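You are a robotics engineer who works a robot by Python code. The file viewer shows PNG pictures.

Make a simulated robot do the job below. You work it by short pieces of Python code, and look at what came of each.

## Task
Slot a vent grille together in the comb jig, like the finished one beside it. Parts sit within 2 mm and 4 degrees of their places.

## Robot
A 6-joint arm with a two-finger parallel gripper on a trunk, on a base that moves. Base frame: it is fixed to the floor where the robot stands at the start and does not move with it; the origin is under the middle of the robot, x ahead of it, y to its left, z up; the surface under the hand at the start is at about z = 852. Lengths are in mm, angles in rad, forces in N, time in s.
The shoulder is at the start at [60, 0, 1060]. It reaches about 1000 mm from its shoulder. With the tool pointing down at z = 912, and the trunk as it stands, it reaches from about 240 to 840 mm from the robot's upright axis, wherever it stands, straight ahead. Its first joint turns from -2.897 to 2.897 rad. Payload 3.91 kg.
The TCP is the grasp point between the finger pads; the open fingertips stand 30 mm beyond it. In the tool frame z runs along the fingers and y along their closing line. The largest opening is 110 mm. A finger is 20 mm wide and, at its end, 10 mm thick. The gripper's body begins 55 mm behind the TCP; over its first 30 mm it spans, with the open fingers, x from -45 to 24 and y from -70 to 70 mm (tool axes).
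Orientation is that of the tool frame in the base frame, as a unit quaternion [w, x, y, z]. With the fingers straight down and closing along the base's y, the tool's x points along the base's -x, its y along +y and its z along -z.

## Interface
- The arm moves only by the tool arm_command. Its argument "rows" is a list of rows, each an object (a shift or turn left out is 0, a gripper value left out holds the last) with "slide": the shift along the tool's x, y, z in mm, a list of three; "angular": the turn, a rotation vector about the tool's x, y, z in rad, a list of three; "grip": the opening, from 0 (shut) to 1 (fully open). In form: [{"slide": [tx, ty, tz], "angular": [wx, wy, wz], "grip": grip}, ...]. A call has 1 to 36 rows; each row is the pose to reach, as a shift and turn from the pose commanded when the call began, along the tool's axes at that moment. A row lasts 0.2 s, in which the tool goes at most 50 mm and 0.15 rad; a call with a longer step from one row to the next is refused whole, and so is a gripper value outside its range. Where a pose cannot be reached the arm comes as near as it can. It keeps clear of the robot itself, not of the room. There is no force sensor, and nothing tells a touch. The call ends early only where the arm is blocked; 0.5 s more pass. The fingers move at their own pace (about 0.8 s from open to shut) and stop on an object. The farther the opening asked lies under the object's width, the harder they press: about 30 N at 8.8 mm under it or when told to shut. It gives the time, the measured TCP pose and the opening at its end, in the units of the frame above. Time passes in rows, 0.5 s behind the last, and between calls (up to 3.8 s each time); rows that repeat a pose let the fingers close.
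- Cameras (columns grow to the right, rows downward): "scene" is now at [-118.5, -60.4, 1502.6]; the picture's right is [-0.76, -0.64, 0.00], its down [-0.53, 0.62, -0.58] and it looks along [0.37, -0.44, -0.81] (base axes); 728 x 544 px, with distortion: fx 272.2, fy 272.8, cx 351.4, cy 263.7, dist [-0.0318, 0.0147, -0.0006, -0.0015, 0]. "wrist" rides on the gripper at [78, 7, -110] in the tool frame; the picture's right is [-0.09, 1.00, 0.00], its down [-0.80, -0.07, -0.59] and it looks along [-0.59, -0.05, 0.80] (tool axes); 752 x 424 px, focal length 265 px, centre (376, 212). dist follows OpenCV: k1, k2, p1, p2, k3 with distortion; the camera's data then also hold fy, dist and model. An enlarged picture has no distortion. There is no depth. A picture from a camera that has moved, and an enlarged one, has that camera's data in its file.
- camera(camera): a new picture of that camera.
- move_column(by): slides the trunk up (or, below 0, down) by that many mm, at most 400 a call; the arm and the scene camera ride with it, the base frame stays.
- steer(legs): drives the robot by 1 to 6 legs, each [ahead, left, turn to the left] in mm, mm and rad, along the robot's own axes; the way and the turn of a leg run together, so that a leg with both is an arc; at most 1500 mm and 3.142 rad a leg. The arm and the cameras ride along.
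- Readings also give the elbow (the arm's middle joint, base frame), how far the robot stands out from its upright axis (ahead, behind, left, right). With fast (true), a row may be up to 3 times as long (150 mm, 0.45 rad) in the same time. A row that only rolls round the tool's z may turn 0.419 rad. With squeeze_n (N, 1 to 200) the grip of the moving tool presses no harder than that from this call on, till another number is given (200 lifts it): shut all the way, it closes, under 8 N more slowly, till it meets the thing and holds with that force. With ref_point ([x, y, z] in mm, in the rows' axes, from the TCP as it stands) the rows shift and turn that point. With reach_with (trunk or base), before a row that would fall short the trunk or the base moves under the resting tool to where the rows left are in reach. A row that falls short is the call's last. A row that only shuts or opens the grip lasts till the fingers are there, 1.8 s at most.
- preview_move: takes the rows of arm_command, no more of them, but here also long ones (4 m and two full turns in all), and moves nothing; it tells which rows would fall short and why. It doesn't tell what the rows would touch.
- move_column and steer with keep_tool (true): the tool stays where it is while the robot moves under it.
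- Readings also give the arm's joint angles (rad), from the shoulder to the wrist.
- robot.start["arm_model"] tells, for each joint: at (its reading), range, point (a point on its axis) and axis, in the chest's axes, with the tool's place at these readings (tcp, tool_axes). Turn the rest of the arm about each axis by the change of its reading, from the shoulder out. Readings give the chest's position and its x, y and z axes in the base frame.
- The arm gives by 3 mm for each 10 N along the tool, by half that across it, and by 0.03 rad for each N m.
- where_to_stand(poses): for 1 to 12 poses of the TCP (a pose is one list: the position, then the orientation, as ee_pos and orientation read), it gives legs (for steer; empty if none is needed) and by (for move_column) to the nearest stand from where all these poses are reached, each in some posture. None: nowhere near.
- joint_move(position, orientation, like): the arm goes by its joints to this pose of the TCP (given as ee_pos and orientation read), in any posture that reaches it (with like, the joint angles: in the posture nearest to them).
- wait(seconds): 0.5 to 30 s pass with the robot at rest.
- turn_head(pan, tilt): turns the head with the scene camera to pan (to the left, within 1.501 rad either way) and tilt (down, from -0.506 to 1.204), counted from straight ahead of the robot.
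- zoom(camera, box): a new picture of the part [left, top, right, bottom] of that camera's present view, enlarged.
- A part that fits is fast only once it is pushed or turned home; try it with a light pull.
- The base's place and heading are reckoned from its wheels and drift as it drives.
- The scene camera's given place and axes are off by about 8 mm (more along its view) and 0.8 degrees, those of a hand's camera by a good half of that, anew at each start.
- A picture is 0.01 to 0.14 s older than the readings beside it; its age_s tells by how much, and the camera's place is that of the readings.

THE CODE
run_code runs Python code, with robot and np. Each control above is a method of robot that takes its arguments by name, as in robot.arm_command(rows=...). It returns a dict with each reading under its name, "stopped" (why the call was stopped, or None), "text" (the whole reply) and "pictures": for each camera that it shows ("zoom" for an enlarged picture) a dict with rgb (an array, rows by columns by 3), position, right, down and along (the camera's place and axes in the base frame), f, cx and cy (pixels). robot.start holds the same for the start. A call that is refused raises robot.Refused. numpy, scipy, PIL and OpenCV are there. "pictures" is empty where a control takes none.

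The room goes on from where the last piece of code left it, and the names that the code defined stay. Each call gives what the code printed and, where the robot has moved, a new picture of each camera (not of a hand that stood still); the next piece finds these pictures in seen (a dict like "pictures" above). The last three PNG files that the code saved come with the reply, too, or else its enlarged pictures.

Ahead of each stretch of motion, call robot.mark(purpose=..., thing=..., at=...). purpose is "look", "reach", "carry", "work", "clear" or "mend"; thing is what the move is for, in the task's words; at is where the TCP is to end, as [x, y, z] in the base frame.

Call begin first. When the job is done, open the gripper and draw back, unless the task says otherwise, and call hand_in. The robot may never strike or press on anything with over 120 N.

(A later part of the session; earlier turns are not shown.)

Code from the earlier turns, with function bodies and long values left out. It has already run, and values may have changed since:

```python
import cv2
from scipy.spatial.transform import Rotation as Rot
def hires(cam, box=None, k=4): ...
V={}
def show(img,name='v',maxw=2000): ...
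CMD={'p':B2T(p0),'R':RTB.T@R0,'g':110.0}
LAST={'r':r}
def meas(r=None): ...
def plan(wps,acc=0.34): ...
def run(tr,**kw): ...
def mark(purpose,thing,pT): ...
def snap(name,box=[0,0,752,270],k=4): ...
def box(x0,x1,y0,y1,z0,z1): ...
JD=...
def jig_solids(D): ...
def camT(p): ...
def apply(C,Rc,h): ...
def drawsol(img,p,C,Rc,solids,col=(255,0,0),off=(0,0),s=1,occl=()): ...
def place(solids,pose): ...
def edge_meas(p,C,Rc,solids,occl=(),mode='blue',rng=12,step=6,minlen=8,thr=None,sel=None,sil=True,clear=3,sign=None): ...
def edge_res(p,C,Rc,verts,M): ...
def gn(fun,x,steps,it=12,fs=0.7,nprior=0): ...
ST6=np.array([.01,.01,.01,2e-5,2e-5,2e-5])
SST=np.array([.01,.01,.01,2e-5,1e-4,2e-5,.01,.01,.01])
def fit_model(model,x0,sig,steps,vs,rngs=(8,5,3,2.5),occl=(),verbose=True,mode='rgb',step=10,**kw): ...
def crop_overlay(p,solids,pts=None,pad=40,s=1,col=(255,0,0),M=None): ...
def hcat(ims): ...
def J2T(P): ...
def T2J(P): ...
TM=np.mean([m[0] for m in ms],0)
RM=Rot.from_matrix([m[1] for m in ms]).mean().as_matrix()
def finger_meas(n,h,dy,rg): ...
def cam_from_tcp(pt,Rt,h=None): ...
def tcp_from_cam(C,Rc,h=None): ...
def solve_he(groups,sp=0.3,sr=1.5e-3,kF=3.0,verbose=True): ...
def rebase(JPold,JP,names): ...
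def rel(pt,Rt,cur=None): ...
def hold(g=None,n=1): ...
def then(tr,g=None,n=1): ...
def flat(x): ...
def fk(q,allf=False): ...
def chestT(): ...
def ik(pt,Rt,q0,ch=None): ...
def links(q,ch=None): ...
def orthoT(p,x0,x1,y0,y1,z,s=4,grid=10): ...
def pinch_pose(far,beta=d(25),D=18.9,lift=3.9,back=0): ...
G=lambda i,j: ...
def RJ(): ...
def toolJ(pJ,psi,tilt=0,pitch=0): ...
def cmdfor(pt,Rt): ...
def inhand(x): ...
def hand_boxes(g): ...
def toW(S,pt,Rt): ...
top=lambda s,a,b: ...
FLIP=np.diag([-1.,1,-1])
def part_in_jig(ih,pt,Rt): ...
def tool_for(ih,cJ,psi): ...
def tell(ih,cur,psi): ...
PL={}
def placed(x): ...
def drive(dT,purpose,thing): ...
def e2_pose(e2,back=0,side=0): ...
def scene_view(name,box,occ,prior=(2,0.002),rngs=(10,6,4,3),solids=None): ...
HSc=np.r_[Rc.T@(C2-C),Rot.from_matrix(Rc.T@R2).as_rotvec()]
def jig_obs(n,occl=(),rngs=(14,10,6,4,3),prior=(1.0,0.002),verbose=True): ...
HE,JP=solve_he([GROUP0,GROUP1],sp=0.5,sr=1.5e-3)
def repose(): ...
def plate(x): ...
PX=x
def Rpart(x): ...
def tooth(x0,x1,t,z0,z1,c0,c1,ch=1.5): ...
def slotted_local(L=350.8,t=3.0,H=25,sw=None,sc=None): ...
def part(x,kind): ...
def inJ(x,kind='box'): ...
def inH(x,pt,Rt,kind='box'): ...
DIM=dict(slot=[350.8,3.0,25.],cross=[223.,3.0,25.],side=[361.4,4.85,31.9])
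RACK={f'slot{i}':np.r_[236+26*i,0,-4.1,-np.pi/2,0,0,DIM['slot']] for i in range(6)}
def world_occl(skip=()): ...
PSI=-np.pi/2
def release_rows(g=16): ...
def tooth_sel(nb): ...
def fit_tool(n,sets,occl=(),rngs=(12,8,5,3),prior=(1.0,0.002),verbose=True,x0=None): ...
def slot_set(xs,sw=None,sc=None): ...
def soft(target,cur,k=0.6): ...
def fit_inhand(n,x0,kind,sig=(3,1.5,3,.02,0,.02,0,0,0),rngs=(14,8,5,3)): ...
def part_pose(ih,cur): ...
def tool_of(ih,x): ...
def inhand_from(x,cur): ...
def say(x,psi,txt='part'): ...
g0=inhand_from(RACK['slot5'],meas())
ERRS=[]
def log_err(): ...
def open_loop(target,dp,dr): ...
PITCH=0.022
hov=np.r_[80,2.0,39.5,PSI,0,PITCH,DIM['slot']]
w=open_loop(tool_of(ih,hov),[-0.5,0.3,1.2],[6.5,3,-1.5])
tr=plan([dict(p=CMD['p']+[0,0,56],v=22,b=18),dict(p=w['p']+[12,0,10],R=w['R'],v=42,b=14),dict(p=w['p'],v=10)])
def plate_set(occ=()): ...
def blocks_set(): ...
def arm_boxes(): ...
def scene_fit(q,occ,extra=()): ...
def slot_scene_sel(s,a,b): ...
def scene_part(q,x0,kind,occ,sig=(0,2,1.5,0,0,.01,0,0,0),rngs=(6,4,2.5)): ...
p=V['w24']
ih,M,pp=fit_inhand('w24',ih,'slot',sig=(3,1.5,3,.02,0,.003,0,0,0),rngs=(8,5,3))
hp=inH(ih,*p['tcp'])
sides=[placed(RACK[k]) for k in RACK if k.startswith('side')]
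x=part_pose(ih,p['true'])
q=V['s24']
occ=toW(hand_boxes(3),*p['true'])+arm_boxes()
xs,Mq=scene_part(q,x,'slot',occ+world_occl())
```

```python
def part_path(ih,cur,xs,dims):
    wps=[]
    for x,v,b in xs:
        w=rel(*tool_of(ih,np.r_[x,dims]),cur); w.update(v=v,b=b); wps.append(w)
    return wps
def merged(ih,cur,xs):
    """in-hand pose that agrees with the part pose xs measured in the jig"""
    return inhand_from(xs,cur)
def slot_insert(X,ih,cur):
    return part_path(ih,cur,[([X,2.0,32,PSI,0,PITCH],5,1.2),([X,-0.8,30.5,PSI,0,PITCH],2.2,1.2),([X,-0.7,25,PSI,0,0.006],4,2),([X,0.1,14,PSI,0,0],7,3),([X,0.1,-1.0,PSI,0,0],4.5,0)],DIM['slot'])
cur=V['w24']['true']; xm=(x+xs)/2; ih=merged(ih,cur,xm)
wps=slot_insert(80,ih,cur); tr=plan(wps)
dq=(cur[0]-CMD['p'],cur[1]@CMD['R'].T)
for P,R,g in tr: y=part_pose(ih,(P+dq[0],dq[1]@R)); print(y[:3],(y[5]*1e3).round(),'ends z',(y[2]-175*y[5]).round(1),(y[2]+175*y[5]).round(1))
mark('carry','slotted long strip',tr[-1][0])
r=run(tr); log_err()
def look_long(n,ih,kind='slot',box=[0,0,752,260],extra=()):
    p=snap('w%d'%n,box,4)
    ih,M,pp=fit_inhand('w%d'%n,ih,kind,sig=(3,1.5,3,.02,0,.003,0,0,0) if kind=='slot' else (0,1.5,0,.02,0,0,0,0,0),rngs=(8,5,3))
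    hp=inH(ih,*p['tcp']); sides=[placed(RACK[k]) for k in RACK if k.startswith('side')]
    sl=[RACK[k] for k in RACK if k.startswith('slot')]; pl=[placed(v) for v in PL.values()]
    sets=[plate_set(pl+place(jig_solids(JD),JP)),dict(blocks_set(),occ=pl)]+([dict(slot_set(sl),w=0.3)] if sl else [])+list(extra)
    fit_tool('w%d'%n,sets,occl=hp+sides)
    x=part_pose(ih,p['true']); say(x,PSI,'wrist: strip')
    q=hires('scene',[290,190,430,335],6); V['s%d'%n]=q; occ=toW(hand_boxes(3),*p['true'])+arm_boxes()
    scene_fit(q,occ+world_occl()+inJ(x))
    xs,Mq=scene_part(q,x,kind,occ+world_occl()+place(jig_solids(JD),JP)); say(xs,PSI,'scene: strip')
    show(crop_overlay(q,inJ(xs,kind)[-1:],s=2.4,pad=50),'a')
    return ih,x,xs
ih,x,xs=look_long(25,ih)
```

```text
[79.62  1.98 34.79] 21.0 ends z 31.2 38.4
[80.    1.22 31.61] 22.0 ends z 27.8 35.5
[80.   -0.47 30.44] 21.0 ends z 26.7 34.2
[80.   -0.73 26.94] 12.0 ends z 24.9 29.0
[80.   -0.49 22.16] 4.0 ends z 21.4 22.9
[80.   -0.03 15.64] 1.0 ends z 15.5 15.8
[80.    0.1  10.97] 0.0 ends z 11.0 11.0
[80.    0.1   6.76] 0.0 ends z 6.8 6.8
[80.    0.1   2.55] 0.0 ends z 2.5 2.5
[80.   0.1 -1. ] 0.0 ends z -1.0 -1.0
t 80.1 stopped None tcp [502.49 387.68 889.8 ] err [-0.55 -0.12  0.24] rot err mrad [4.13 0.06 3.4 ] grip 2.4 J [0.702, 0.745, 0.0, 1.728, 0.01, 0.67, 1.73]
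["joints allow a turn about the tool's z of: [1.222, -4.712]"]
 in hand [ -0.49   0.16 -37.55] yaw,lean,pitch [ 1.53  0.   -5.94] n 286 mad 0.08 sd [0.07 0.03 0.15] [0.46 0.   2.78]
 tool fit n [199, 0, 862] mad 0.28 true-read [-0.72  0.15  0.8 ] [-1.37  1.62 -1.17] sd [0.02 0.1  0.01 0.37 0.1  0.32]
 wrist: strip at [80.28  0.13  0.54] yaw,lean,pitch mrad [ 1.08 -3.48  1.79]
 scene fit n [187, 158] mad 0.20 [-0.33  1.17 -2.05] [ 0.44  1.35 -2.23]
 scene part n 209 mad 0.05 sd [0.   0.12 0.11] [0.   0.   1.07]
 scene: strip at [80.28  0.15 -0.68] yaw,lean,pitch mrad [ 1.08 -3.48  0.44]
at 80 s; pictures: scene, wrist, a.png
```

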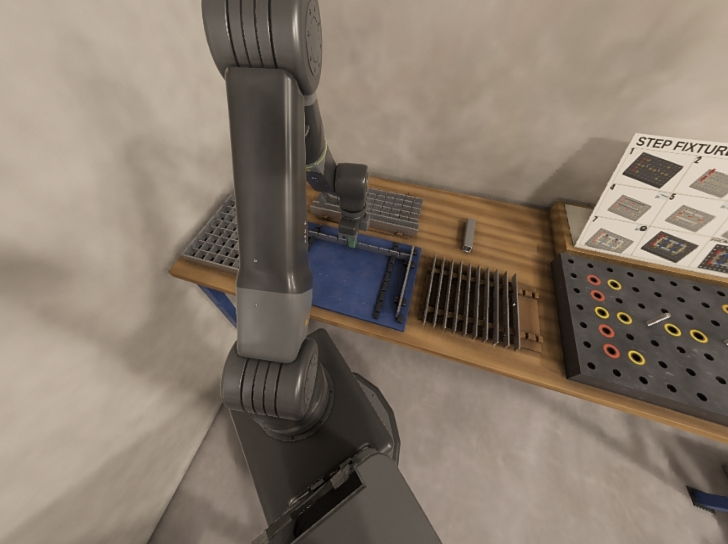

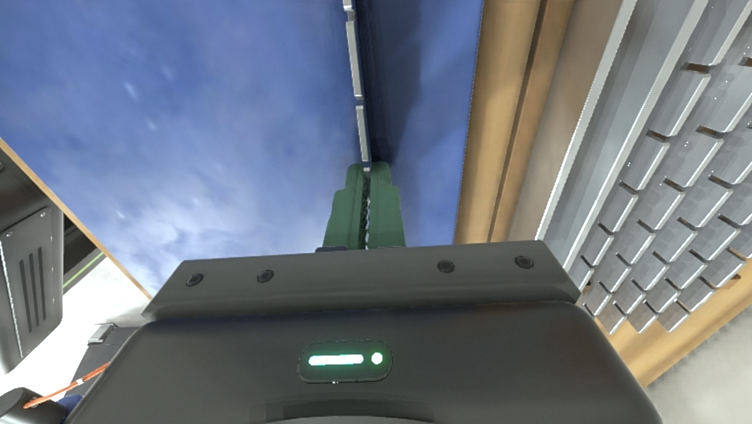

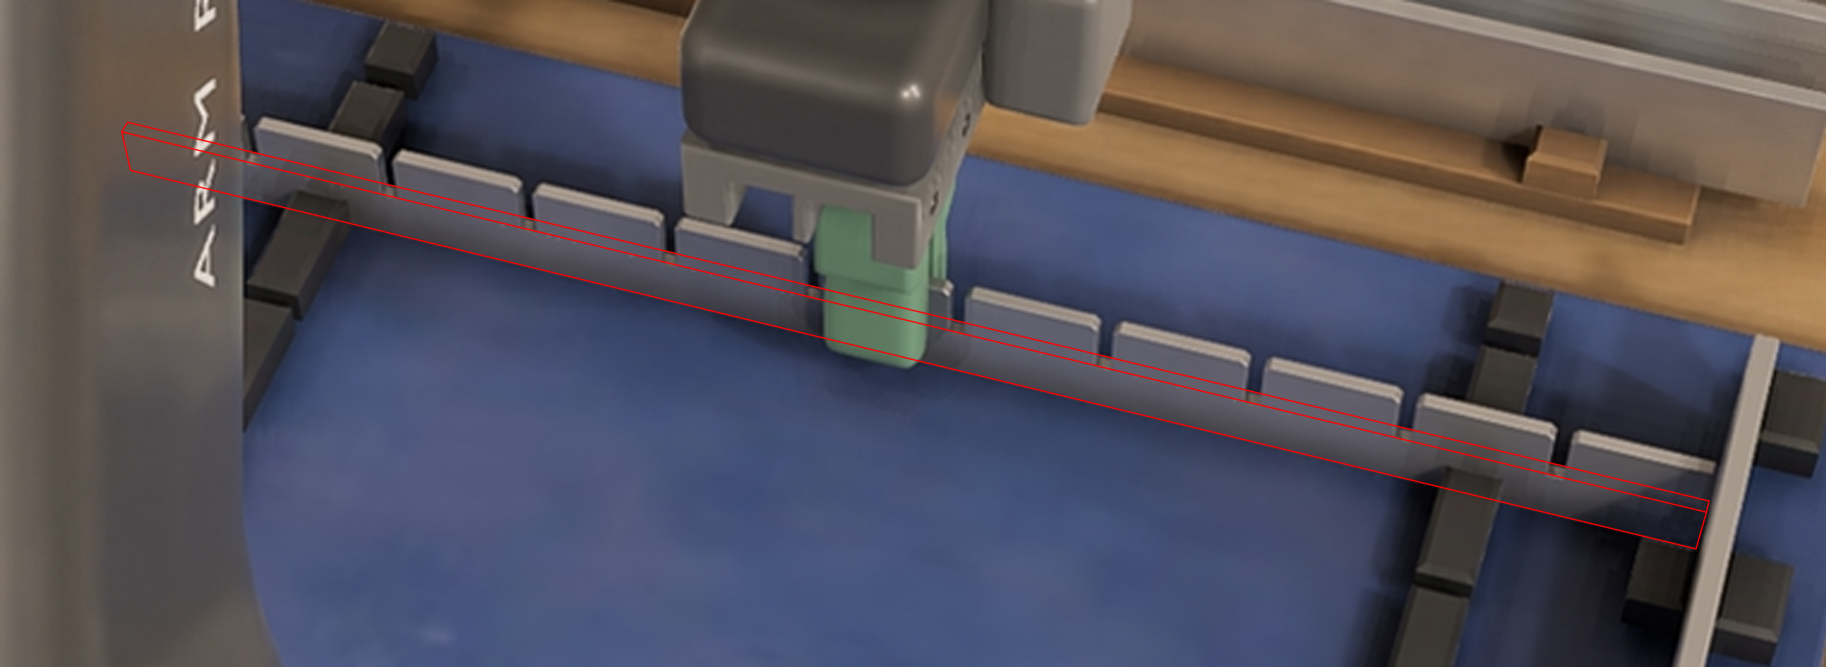

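```python
CNT=[26]
def nxt(): CNT[0]+=1; return CNT[0]
def true_err(p):
    pt,Rt=p['true']; return pt-p['cmd'][0],Rot.from_matrix(Rt@p['cmd'][1].T).as_rotvec()*1e3
B_RACK=[np.array([-0.8,0.6,0.4]),np.array([6,2.5,-0.7])]; B_HOV=list(true_err(V['w24'])); print(B_HOV)
def learn(B,p,k=0.6):
    e=true_err(p); print(' true-cmd',e[0],e[1]); B[0]=B[0]+k*(e[0]-B[0]); B[1]=B[1]+k*0.7*(e[1]-B[1])
def let_go(thing,g=16):
    mark('clear',thing,CMD['p']); return run(hold(g,1))
def reach_long(name,thing,zt=35,g=16):
    X=RACK[name][0]; w=open_loop(toolJ([X,0,zt],PSI),*B_RACK); up=J2T([0,0,79])[2]
    tr=plan([dict(p=np.r_[CMD['p'][:2],up],g=g,v=22,b=14),dict(p=np.r_[w['p'][:2],up],R=w['R'],v=42,b=14),dict(p=w['p']+[0,0,12],v=16,b=0),dict(p=w['p'],v=10)])
    mark('reach',thing,w['p']); r=run(tr); assert not r['stopped']
    n=nxt(); p=snap('w%d'%n,[188,0,564,208],4)
    if name.startswith('slot'):
        sides=[placed(RACK[k]) for k in RACK if k.startswith('side')]
        fit_tool('w%d'%n,[slot_set([RACK[k] for k in RACK if k.startswith('slot')])],occl=sides,prior=(1.0,0.0015))
    else:
        fit_tool('w%d'%n,[plate_set(),dict(S=[placed(RACK[k]) for k in RACK if k.startswith('side')],mode='lum',kw=dict(sil=False,sel=lambda s,a,b:(a,b) in ((4,5),(6,7)),step=8))],prior=(0.6,0.0015))
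    learn(B_RACK,p); c=T2J(p['true'][0]); print(' tool at',c)
    assert p['mad']<1.0 and abs(c[0]-X)<2.5 and abs(c[1])<3
    return p
def close_on(p,thing,target,lo=2.0,hi=3.2):
    cur=p['true']; dlt=target-cur[0]; tr=[]
    if np.linalg.norm(dlt[:2])>1.2: tr=[(CMD['p']+np.r_[dlt[:2],0]*0.8,CMD['R'].copy(),CMD['g'])]; cur=(cur[0]+np.r_[dlt[:2],0]*0.8,cur[1])
    else: tr=[]
    P=tr[0][0] if tr else CMD['p'].copy()
    tr+=[(P,CMD['R'].copy(),8),(P,CMD['R'].copy(),0)]
    mark('reach',thing,P); r=run(tr); assert lo<r['grip_width']<hi
    return cur
def carry_slot(name,cur,X):
    g0=inhand_from(RACK[name],cur); g0[1]=0.1; g0[3]=0.001; g0[4]=0; say(g0,0,'in hand guess')
    hov=np.r_[X,2.0,39.5,PSI,0,PITCH,DIM['slot']]; w=open_loop(tool_of(g0,hov),*B_HOV)
    tr=plan([dict(p=CMD['p']+[0,0,55],v=22,b=18),dict(p=w['p']+[12,0,10],R=w['R'],v=42,b=14),dict(p=w['p'],v=10)])
    RACK.pop(name); mark('carry','slotted long strip',w['p']); r=run(tr); assert not r['stopped'] and r['grip_width']>2
    n=nxt(); ih,x,xs=look_long(n,g0,extra=placed_sets()); learn(B_HOV,V['w%d'%n]); return n,ih,x,xs
def placed_sets(): return []
PL['slot5']=np.r_[80,0.15,0,PSI,0,0,DIM['slot']]
let_go('slotted long strip')
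p=reach_long('slot4','slotted long strip')
cur=close_on(p,'slotted long strip',J2T([340,0,35]))
n,ih,x,xs=carry_slot('slot4',cur,48)
```

```text
[array([-1.57,  0.25,  0.38]), array([ 1.9 , -1.8 ,  0.16])]
t 80.8 stopped None tcp [502.39 388.81 889.1 ] err [-0.64  1.   -0.46] rot err mrad [4.82 1.93 3.4 ] grip 16.3 J [0.702, 0.747, 0.0, 1.726, 0.01, 0.672, 1.731]
["joints allow a turn about the tool's z of: [1.222, -4.712]"]
t 84.1 stopped None tcp [762.72 389.5  886.9 ] err [ 0.4   0.68 -0.25] rot err mrad [ 9.96  2.   -1.85] grip 16.3 J [0.761, 1.183, 0.0, 0.752, 0.0, 1.204, 1.681]
["joints allow a turn about the tool's z of: [1.222, -4.538]"]
 tool fit n [919] mad 0.31 true-read [-0.67  0.91 -0.07] [-2.58  0.46 -0.4 ] sd [0.02 0.03 0.07 0.74 0.73 0.28]
 true-cmd [-0.27  1.59 -0.33] [ 7.38  2.46 -2.26]
 tool at [340.53   0.99  34.27]
t 85.3 stopped None tcp [761.44 389.53 888.4 ] err [-0.88  0.71  1.25] rot err mrad [ 8.76  4.56 -1.87] grip 2.3 J [0.761, 1.183, 0.0, 0.75, 0.0, 1.21, 1.681]
["joints allow a turn about the tool's z of: [1.222, -4.538]"]
 in hand guess at [  1.04   0.1  -38.37] yaw,lean,pitch mrad [ 1.    0.   -1.37]
t 88.2 stopped None tcp [469.15 390.78 931.1 ] err [-1.84  0.45  1.1 ] rot err mrad [ 6.57 -0.5   0.01] grip 2.3 J [0.691, 0.613, 0.0, 1.808, 0.04, 0.719, 1.719]
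["joints allow a turn about the tool's z of: [1.222, -4.712]"]
 in hand [  1.61  -0.12 -41.46] yaw,lean,pitch [1.93 0.   0.02] n 273 mad 0.16 sd [0.08 0.03 0.19] [0.45 0.   2.84]
 tool fit n [268, 0, 1064] mad 0.26 true-read [ 0.13  0.29 -1.1 ] [-0.69 -0.77 -0.08] sd [0.03 0.1  0.01 0.25 0.14 0.22]
 wrist: strip at [47.63  2.16 36.01] yaw,lean,pitch mrad [ 0.69 -0.49 27.38]
 scene fit n [184, 163] mad 0.19 [-0.29  1.16 -2.1 ] [ 0.44  1.3  -2.2 ]
 scene part n 228 mad 0.06 sd [0.   0.11 0.11] [0.   0.   1.01]
 scene: strip at [47.63  3.34 38.05] yaw,lean,pitch mrad [ 0.69 -0.49 25.51]
 true-cmd [-1.7   0.74 -0.  ] [ 5.88 -1.27 -0.06]
at 88 s; pictures: scene, wrist, a.png
```

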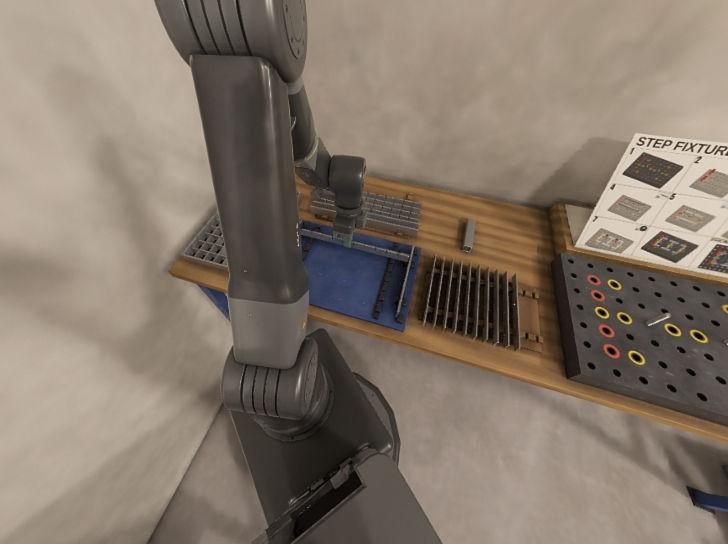

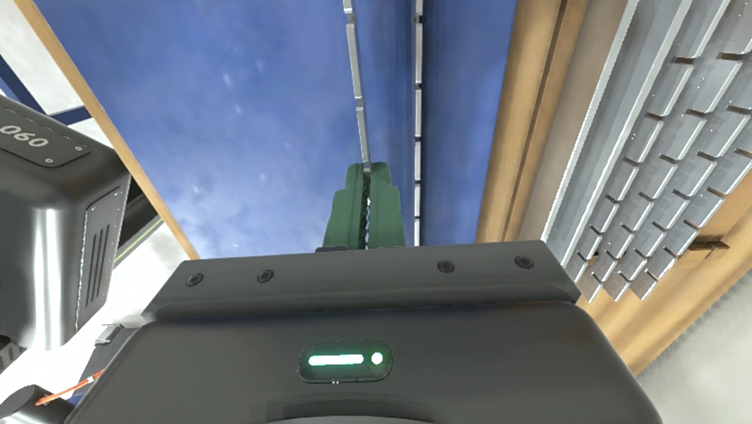

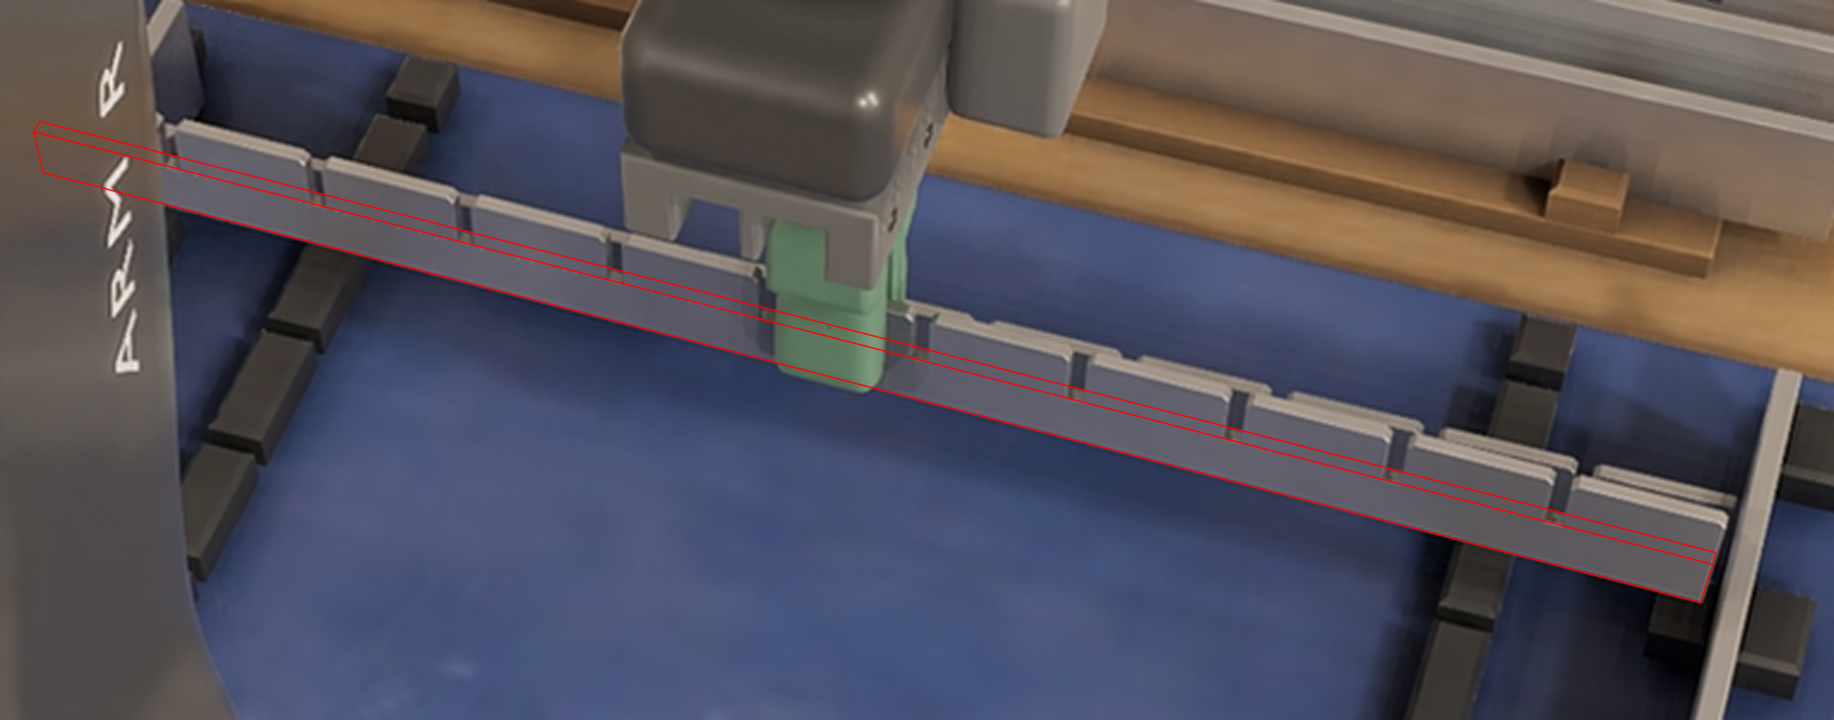

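```python
I0=(np.zeros(3),np.eye(3))
gs=inhand_from(xs,V['w%d'%n]['true']); say(gs,0,'in hand by scene')
iha,M,pp=fit_inhand('w%d'%n,gs,'slot',sig=(1,1.5,1,.02,0,.003,0,0,0),rngs=(4,3))
ims=[crop_overlay(pp,inH(y,*I0,'slot')[:-1],pts=[[90,-6,14],[90,6,14],[5,0,14]],s=1.8,pad=25) for y in (ih,iha)]
ims.append(crop_overlay(pp,[],pts=[[90,-6,14],[90,6,14],[5,0,14]],s=1.8,pad=25,M=M))
show(hcat(ims),'a')
```

```text
in hand by scene at [  0.38  -0.12 -39.45] yaw,lean,pitch mrad [ 1.93  0.   -1.85]
 in hand [  0.25   0.11 -38.91] yaw,lean,pitch [ 2.3   0.   -1.28] n 278 mad 0.17 sd [0.07 0.03 0.15] [0.47 0.   2.77]
at 88 s; pictures: a.png
```

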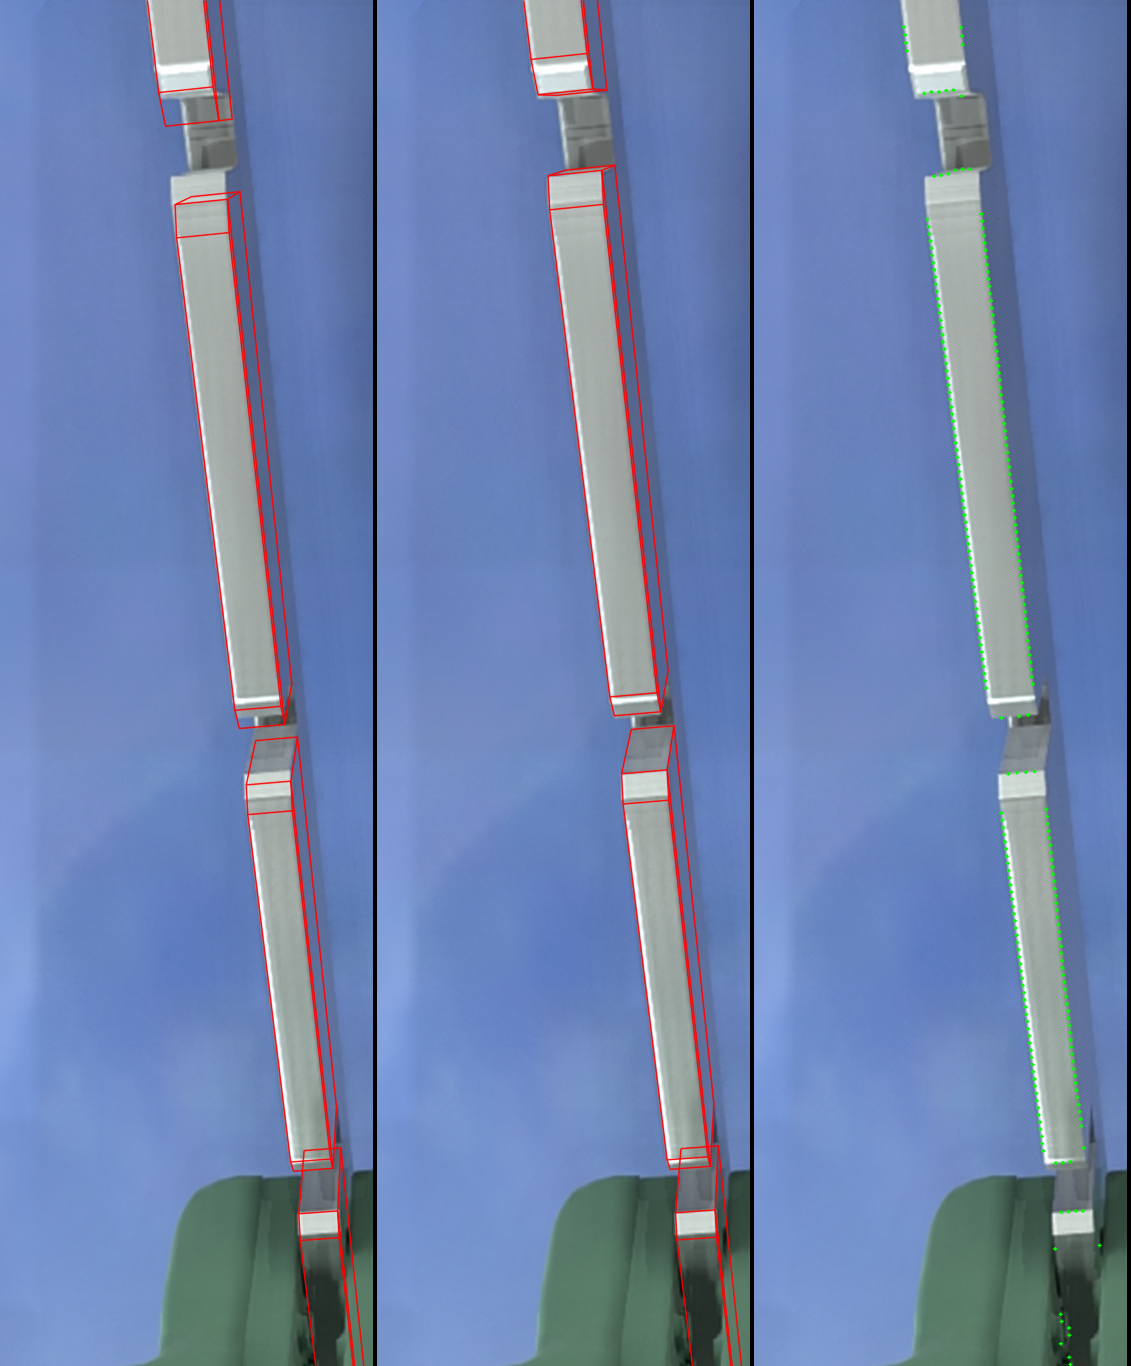

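```python
def look_long(n,ih,kind='slot',box=[0,0,752,260],extra=()):
    p=snap('w%d'%n,box,4); nm='w%d'%n
    ih,M,pp=fit_inhand(nm,ih,kind,sig=(0,1.5,0,.02,0,0,0,0,0),rngs=(6,3))
    hp=inH(ih,*p['tcp']); sides=[placed(RACK[k]) for k in RACK if k.startswith('side')]
    sl=[RACK[k] for k in RACK if k.startswith('slot')]; pl=[placed(v) for v in PL.values()]
    sets=[plate_set(pl+place(jig_solids(JD),JP)),dict(blocks_set(),occ=pl)]+([dict(slot_set(sl),w=0.3,occ=pl)] if sl else [])+list(extra)
    fit_tool(nm,sets,occl=hp+sides)
    x=part_pose(ih,p['true'])
    q=hires('scene',[290,190,430,335],6); V['s%d'%n]=q; occ=toW(hand_boxes(3),*p['true'])+arm_boxes()
    scene_fit(q,occ+world_occl()+inJ(x))
    xs,Mq=scene_part(q,x,kind,occ+world_occl()+place(jig_solids(JD),JP))
    if kind=='slot':
        ih,M,pp=fit_inhand(nm,inhand_from(xs,p['true']),kind,sig=(1,1.5,1,.02,0,.002,0,0,0),rngs=(4,3))
        x=part_pose(ih,p['true'])
    say(x,PSI,'wrist: strip'); say(xs,PSI,'scene: strip')
    show(crop_overlay(q,inJ(xs,kind)[-1:],s=2.4,pad=50),'a')
    return ih,x,xs
def insert_slot(n,x,xs,X):
    assert np.abs(x[:3]-xs[:3]).max()<1.3 and abs(x[0]-X)<2.5 and abs(xs[1]-2)<2.5 and abs(xs[2]-39)<3
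    cur=V['w%d'%n]['true']; xm=(x+xs)/2; xm[1]=xs[1]; ih=inhand_from(xm,cur)
    tr=plan(slot_insert(X,ih,cur)); mark('carry','slotted long strip',tr[-1][0]); r=run(tr); assert not r['stopped']
    n=nxt(); ih,x,xs=look_long(n,ih); return n,ih,x,xs
x=part_pose(iha,V['w%d'%n]['true']); say(x,PSI)
n,ih,x,xs=insert_slot(n,x,xs,48)
```

```text
part at [47.87  3.45 38.6 ] yaw,lean,pitch mrad [ 1.07 -0.48 26.08]
t 90.7 stopped None tcp [470.42 388.41 892.  ] err [-0.81  0.38  1.31] rot err mrad [ 7.07  0.78 -0.96] grip 2.3 J [0.686, 0.702, 0.0, 1.827, 0.002, 0.614, 1.756]
["joints allow a turn about the tool's z of: [1.222, -4.712]"]
 in hand [  0.37   0.12 -39.18] yaw,lean,pitch [ 3.55  0.   -1.57] n 279 mad 0.15 sd [0.   0.02 0.  ] [0.39 0.   0.  ]
 tool fit n [236, 0, 431] mad 0.25 true-read [-0.81 -0.08 -0.41] [-0.96 -0.97 -0.34] sd [0.03 0.13 0.01 0.33 0.16 0.29]
 scene fit n [174, 155] mad 0.19 [-0.2   1.12 -2.11] [ 0.41  1.16 -2.22]
 scene part n 217 mad 0.07 sd [0.   0.12 0.1 ] [0.   0.   1.03]
 in hand [  0.5    0.11 -39.3 ] yaw,lean,pitch [ 3.56  0.   -1.92] n 274 mad 0.17 sd [0.06 0.03 0.16] [0.42 0.   1.93]
 wrist: strip at [48.15 -0.46 -0.22] yaw,lean,pitch mrad [ 0.18 -1.09 -0.12]
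 scene: strip at [48.16 -0.44 -0.6 ] yaw,lean,pitch mrad [ 0.18 -1.09 -0.53]
at 91 s; pictures: scene, wrist, a.png
```

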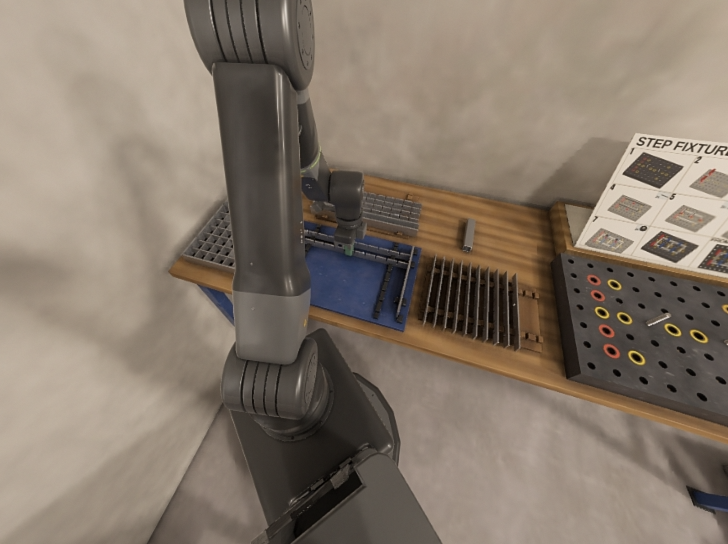

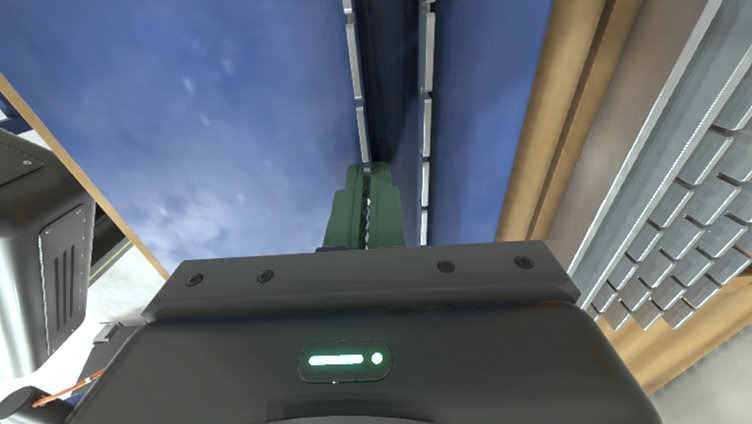

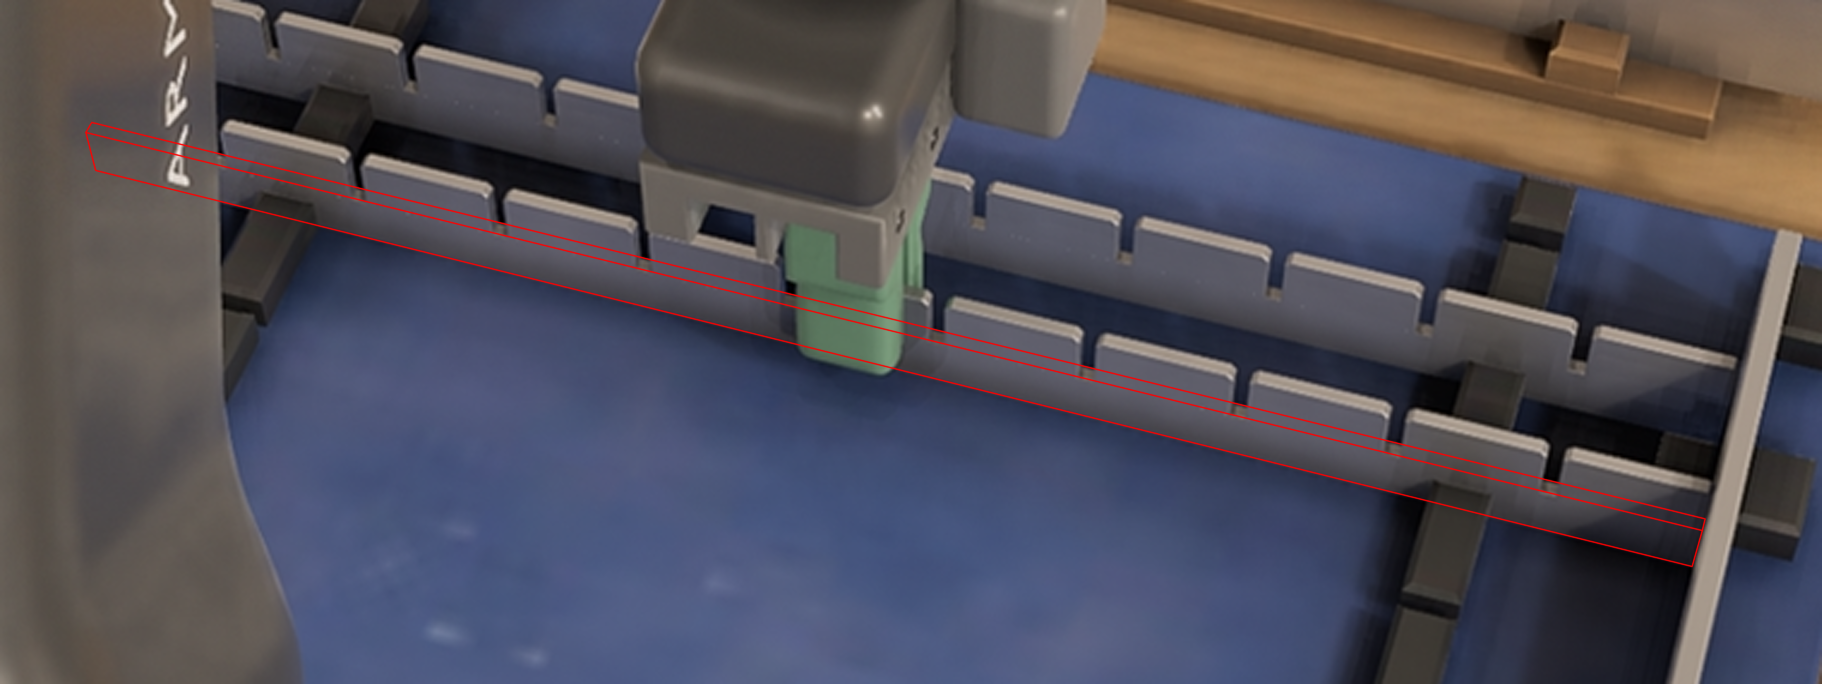

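```python
def slot_insert(X,ih,cur):
    return part_path(ih,cur,[([X,2.0,32,PSI,0,PITCH],5,1.2),([X,-0.7,30.5,PSI,0,PITCH],2.2,1.2),([X,-0.6,25,PSI,0,0.006],4,2),([X,0.3,14,PSI,0,0],7,3),([X,0.3,-1.0,PSI,0,0],4.5,0)],DIM['slot'])
def seated(x,xs,X): return abs(x[0]-X)<0.9 and abs(xs[1])<1.0 and -1.3<(x[2]+xs[2])/2<0.9 and abs(xs[5])<0.005
def cycle_slot(name,X):
    let_go('slotted long strip')
    p=reach_long(name,'slotted long strip')
    cur=close_on(p,'slotted long strip',J2T([RACK[name][0],0,35]))
    n,ih,x,xs=carry_slot(name,cur,X); G.update(n=n,ih=ih,x=x,xs=xs)
    n,ih,x,xs=insert_slot(n,x,xs,X); G.update(n=n,ih=ih,x=x,xs=xs)
    assert seated(x,xs,X)
    PL[name]=np.r_[X,xs[1],0,PSI,0,0,DIM['slot']]
G={}
PL['slot4']=np.r_[48,-0.45,0,PSI,0,0,DIM['slot']]
cycle_slot('slot3',16)
```

```text
t 91.9 stopped None tcp [469.83 388.64 891.  ] err [-1.4   0.61  0.31] rot err mrad [9.64 1.98 0.92] grip 16.5 J [0.684, 0.703, 0.0, 1.827, 0.003, 0.614, 1.754]
["joints allow a turn about the tool's z of: [1.222, -4.712]"]
t 94.9 stopped None tcp [734.64 388.44 887.7 ] err [-1.37  0.31  0.12] rot err mrad [ 2.33  2.82 -4.4 ] grip 16.5 J [0.756, 1.124, 0.0, 0.883, -0.005, 1.133, 1.689]
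["joints allow a turn about the tool's z of: [1.222, -4.538]"]
 tool fit n [907] mad 0.32 true-read [ 0.86  1.15 -0.38] [-0.65 -0.9   0.25] sd [0.02 0.03 0.07 0.74 0.74 0.28]
 true-cmd [-0.51  1.46 -0.27] [ 1.69  1.91 -4.15]
 tool at [313.98   0.26  34.77]
t 95.9 stopped None tcp [736.13 388.5  888.6 ] err [0.12 0.36 1.02] rot err mrad [ 3.01  4.71 -2.53] grip 2.6 J [0.757, 1.126, 0.0, 0.878, -0.005, 1.141, 1.688]
["joints allow a turn about the tool's z of: [1.222, -4.538]"]
 in hand guess at [  0.07   0.1  -38.87] yaw,lean,pitch mrad [1.  0.  4.9]
t 99.6 stopped None tcp [438.13 389.18 931.7 ] err [-0.93 -0.    0.99] rot err mrad [ 9.56  3.68 -0.07] grip 2.6 J [0.677, 0.567, 0.0, 1.897, 0.033, 0.677, 1.738]
["joints allow a turn about the tool's z of: [1.222, -4.712]"]
 in hand [  0.07   0.06 -38.87] yaw,lean,pitch [2.25 0.   4.9 ] n 264 mad 0.09 sd [0.   0.02 0.  ] [0.41 0.   0.  ]
 tool fit n [262, 0, 634] mad 0.19 true-read [-0.35  0.21 -1.11] [-1.96 -2.84 -1.61] sd [0.04 0.15 0.02 0.3  0.19 0.24]
 scene fit n [171, 159] mad 0.17 [-0.28  1.16 -2.14] [ 0.39  1.23 -2.15]
 scene part n 222 mad 0.06 sd [0.   0.11 0.11] [0.   0.   1.05]
 in hand [ -0.16   0.07 -38.76] yaw,lean,pitch [ 2.34 -0.    3.79] n 274 mad 0.11 sd [0.06 0.03 0.15] [0.44 0.   1.92]
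 wrist: strip at [16.25  2.05 39.35] yaw,lean,pitch mrad [-0.44 -2.38 24.94]
 scene: strip at [16.24  2.01 39.37] yaw,lean,pitch mrad [-0.53 -2.38 25.24]
 true-cmd [-1.28  0.2  -0.12] [ 7.61  0.83 -1.66]
t 101.9 stopped None tcp [438.35 388.35 890.7 ] err [-0.39 -0.02  0.34] rot err mrad [ 7.99  3.04 -2.43] grip 2.6 J [0.665, 0.665, 0.0, 1.925, -0.012, 0.552, 1.787]
["joints allow a turn about the tool's z of: [1.222, -4.712]"]
 in hand [ -0.11   0.09 -38.75] yaw,lean,pitch [ 3.49 -0.    3.94] n 276 mad 0.23 sd [0.   0.02 0.  ] [0.41 0.   0.  ]
 tool fit n [277, 0, 177] mad 0.13 true-read [-1.08  0.26  0.11] [-1.87 -4.22 -0.23] sd [0.05 0.3  0.01 0.27 0.27 0.26]
 scene fit n [164, 157] mad 0.19 [-0.25  1.07 -2.22] [ 0.25  1.16 -2.2 ]
 scene part n 221 mad 0.09 sd [0.   0.11 0.11] [0.  0.  1.1]
 in hand [ -0.21   0.12 -38.44] yaw,lean,pitch [ 3.31 -0.    5.93] n 278 mad 0.18 sd [0.06 0.03 0.14] [0.44 0.   1.91]
 wrist: strip at [15.94  0.37 -0.13] yaw,lean,pitch mrad [0.04 1.96 0.49]
 scene: strip at [15.92  0.13 -0.25] yaw,lean,pitch mrad [0.21 1.95 0.14]
at 102 s; pictures: scene, wrist, a.png
```

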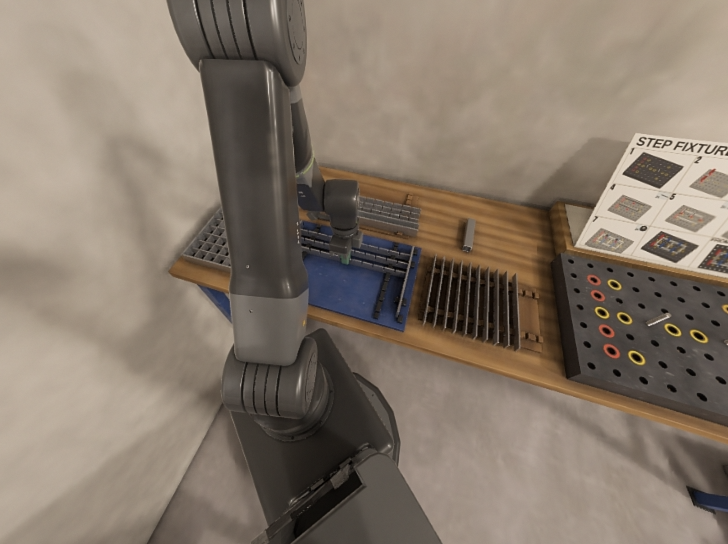

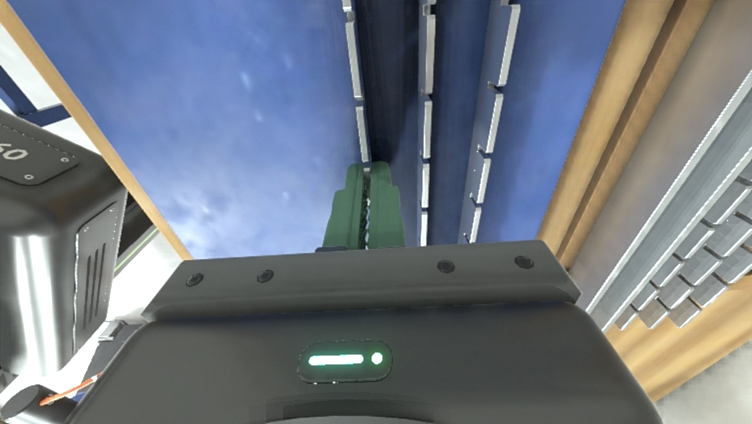

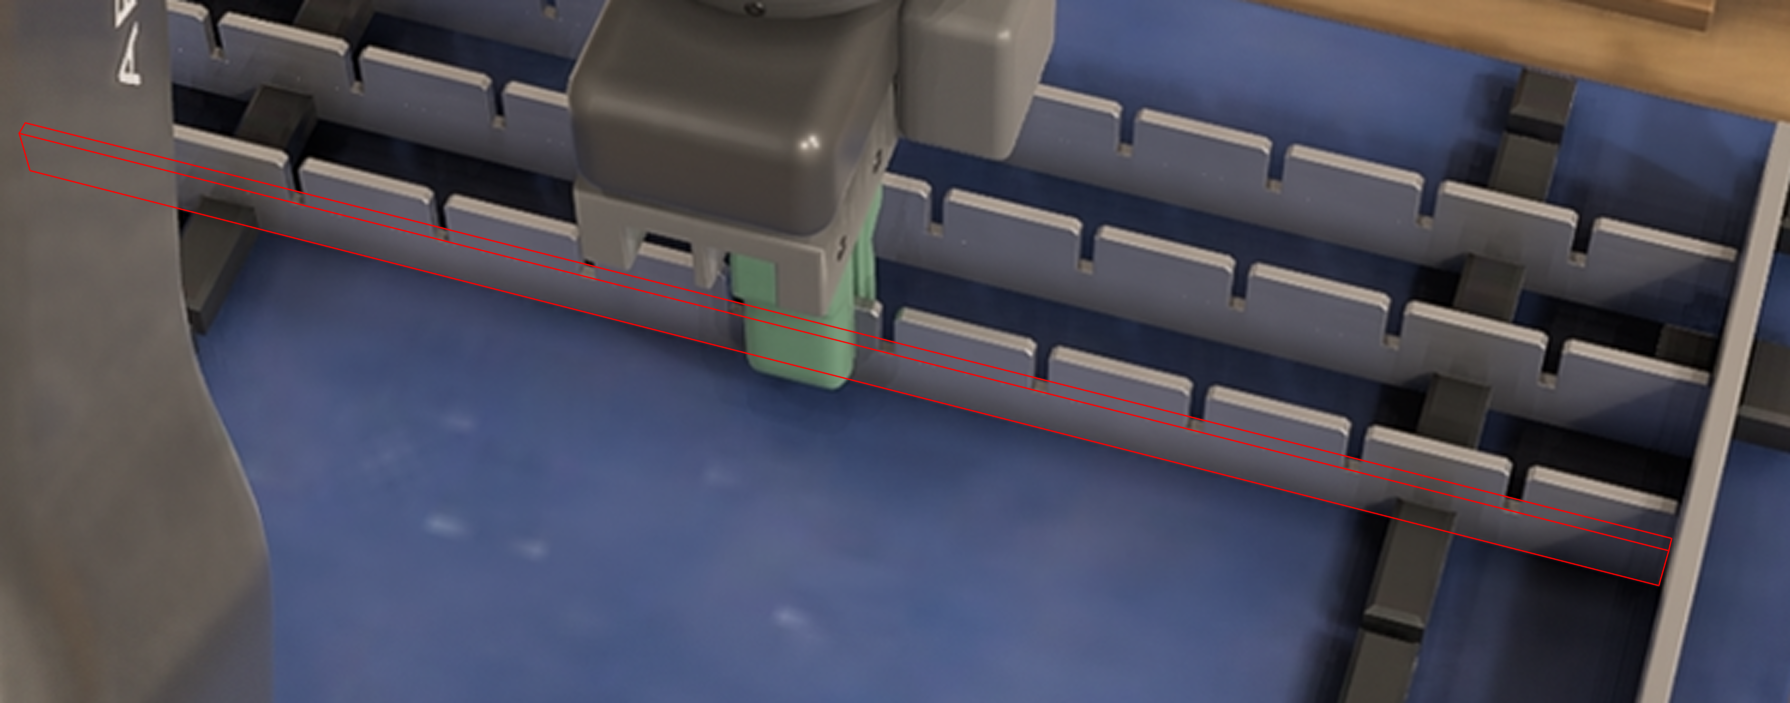

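```python
def placed_sets():
    xs=[v for k,v in PL.items() if k.startswith('slot')]
    return [dict(slot_set(xs),w=0.25)] if xs else []
_look=look_long
def look_long(n,ih,kind='slot',box=[0,0,752,260],extra=None): return _look(n,ih,kind,box,placed_sets())
cycle_slot('slot2',-16)
```

```text
t 102.9 stopped None tcp [438.07 389.11 890.7 ] err [-0.67  0.74  0.34] rot err mrad [ 7.99  3.05 -0.55] grip 16.4 J [0.663, 0.668, 0.0, 1.923, -0.01, 0.553, 1.787]
["joints allow a turn about the tool's z of: [1.222, -4.712]"]
t 106.7 stopped None tcp [709.11 389.02 888.4 ] err [-0.91  1.14  0.68] rot err mrad [4.03 1.24 0.76] grip 16.4 J [0.754, 1.066, 0.0, 1.007, -0.003, 1.066, 1.686]
["joints allow a turn about the tool's z of: [1.222, -4.538]"]
 tool fit n [768] mad 0.28 true-read [-0.7  -0.21  0.03] [-1.58 -0.93 -0.45] sd [0.02 0.03 0.07 0.85 1.04 0.29]
 true-cmd [-1.61  0.93  0.71] [2.45 0.31 0.3 ]
 tool at [286.89  -0.42  35.88]
t 107.9 stopped None tcp [709.28 386.26 888.  ] err [-0.75 -1.62  0.28] rot err mrad [5.39 5.   0.75] grip 2.2 J [0.754, 1.068, 0.0, 1.002, -0.003, 1.072, 1.686]
["joints allow a turn about the tool's z of: [1.222, -4.538]"]
 in hand guess at [ -0.5    0.1  -39.99] yaw,lean,pitch mrad [1.   0.   2.08]
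t 111.7 stopped None tcp [406.51 387.96 931.8 ] err [-0.33 -0.6  -0.17] rot err mrad [2.62 0.36 5.51] grip 2.2 J [0.658, 0.517, 0.0, 1.99, 0.024, 0.632, 1.759]
["joints allow a turn about the tool's z of: [1.222, -4.712]"]
 in hand [ -0.5    0.06 -39.99] yaw,lean,pitch [2.18 0.   2.08] n 256 mad 0.13 sd [0.   0.02 0.  ] [0.42 0.   0.  ]
 tool fit n [258, 0, 313, 910] mad 0.16 true-read [-0.59  0.56  0.32] [-2.46 -0.58 -2.28] sd [0.03 0.08 0.02 0.32 0.18 0.23]
 scene fit n [160, 160] mad 0.17 [-0.35  1.1  -2.2 ] [ 0.34  1.23 -2.23]
 scene part n 237 mad 0.06 sd [0.   0.11 0.12] [0.   0.   1.08]
 in hand [ -1.15   0.02 -40.35] yaw,lean,pitch [ 2.11 -0.    2.38] n 272 mad 0.16 sd [0.05 0.03 0.16] [0.44 0.   1.97]
 wrist: strip at [-15.59   2.07  39.3 ] yaw,lean,pitch mrad [ 4.98 -0.34 17.21]
 scene: strip at [-15.55   2.28  39.22] yaw,lean,pitch mrad [ 5.05 -0.34 16.87]
 true-cmd [-0.92 -0.04  0.15] [ 0.17 -0.22  3.22]
t 114.1 stopped None tcp [405.61 386.89 893.2 ] err [-0.79 -0.29  1.46] rot err mrad [5.14 1.9  2.33] grip 2.2 J [0.649, 0.627, 0.0, 2.014, -0.003, 0.504, 1.798]
["joints allow a turn about the tool's z of: [1.222, -4.712]"]
 in hand [ -1.37   0.05 -40.39] yaw,lean,pitch [ 4.85 -0.    2.21] n 273 mad 0.18 sd [0.   0.02 0.  ] [0.38 0.   0.  ]
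 tool fit n [271, 0, 15, 962] mad 0.24 true-read [ 0.26  0.71 -1.42] [-4.15  1.75 -1.74] sd [0.03 0.07 0.01 0.27 0.16 0.23]
 scene fit n [154, 158] mad 0.19 [-0.22  0.94 -2.2 ] [ 0.24  1.14 -2.17]
 scene part n 215 mad 0.04 sd [0.   0.12 0.12] [0.   0.   1.18]
 in hand [ -1.95   0.21 -38.6 ] yaw,lean,pitch [ 5.14 -0.   -0.1 ] n 272 mad 0.06 sd [0.11 0.03 0.29] [0.4  0.   1.96]
 wrist: strip at [-15.58   1.38   0.69] yaw,lean,pitch mrad [ 0.37 -3.83 -1.48]
 scene: strip at [-15.75   0.95  -0.97] yaw,lean,pitch mrad [ 0.06 -3.83 -1.56]
at 114 s; pictures: scene, wrist, a.png
```

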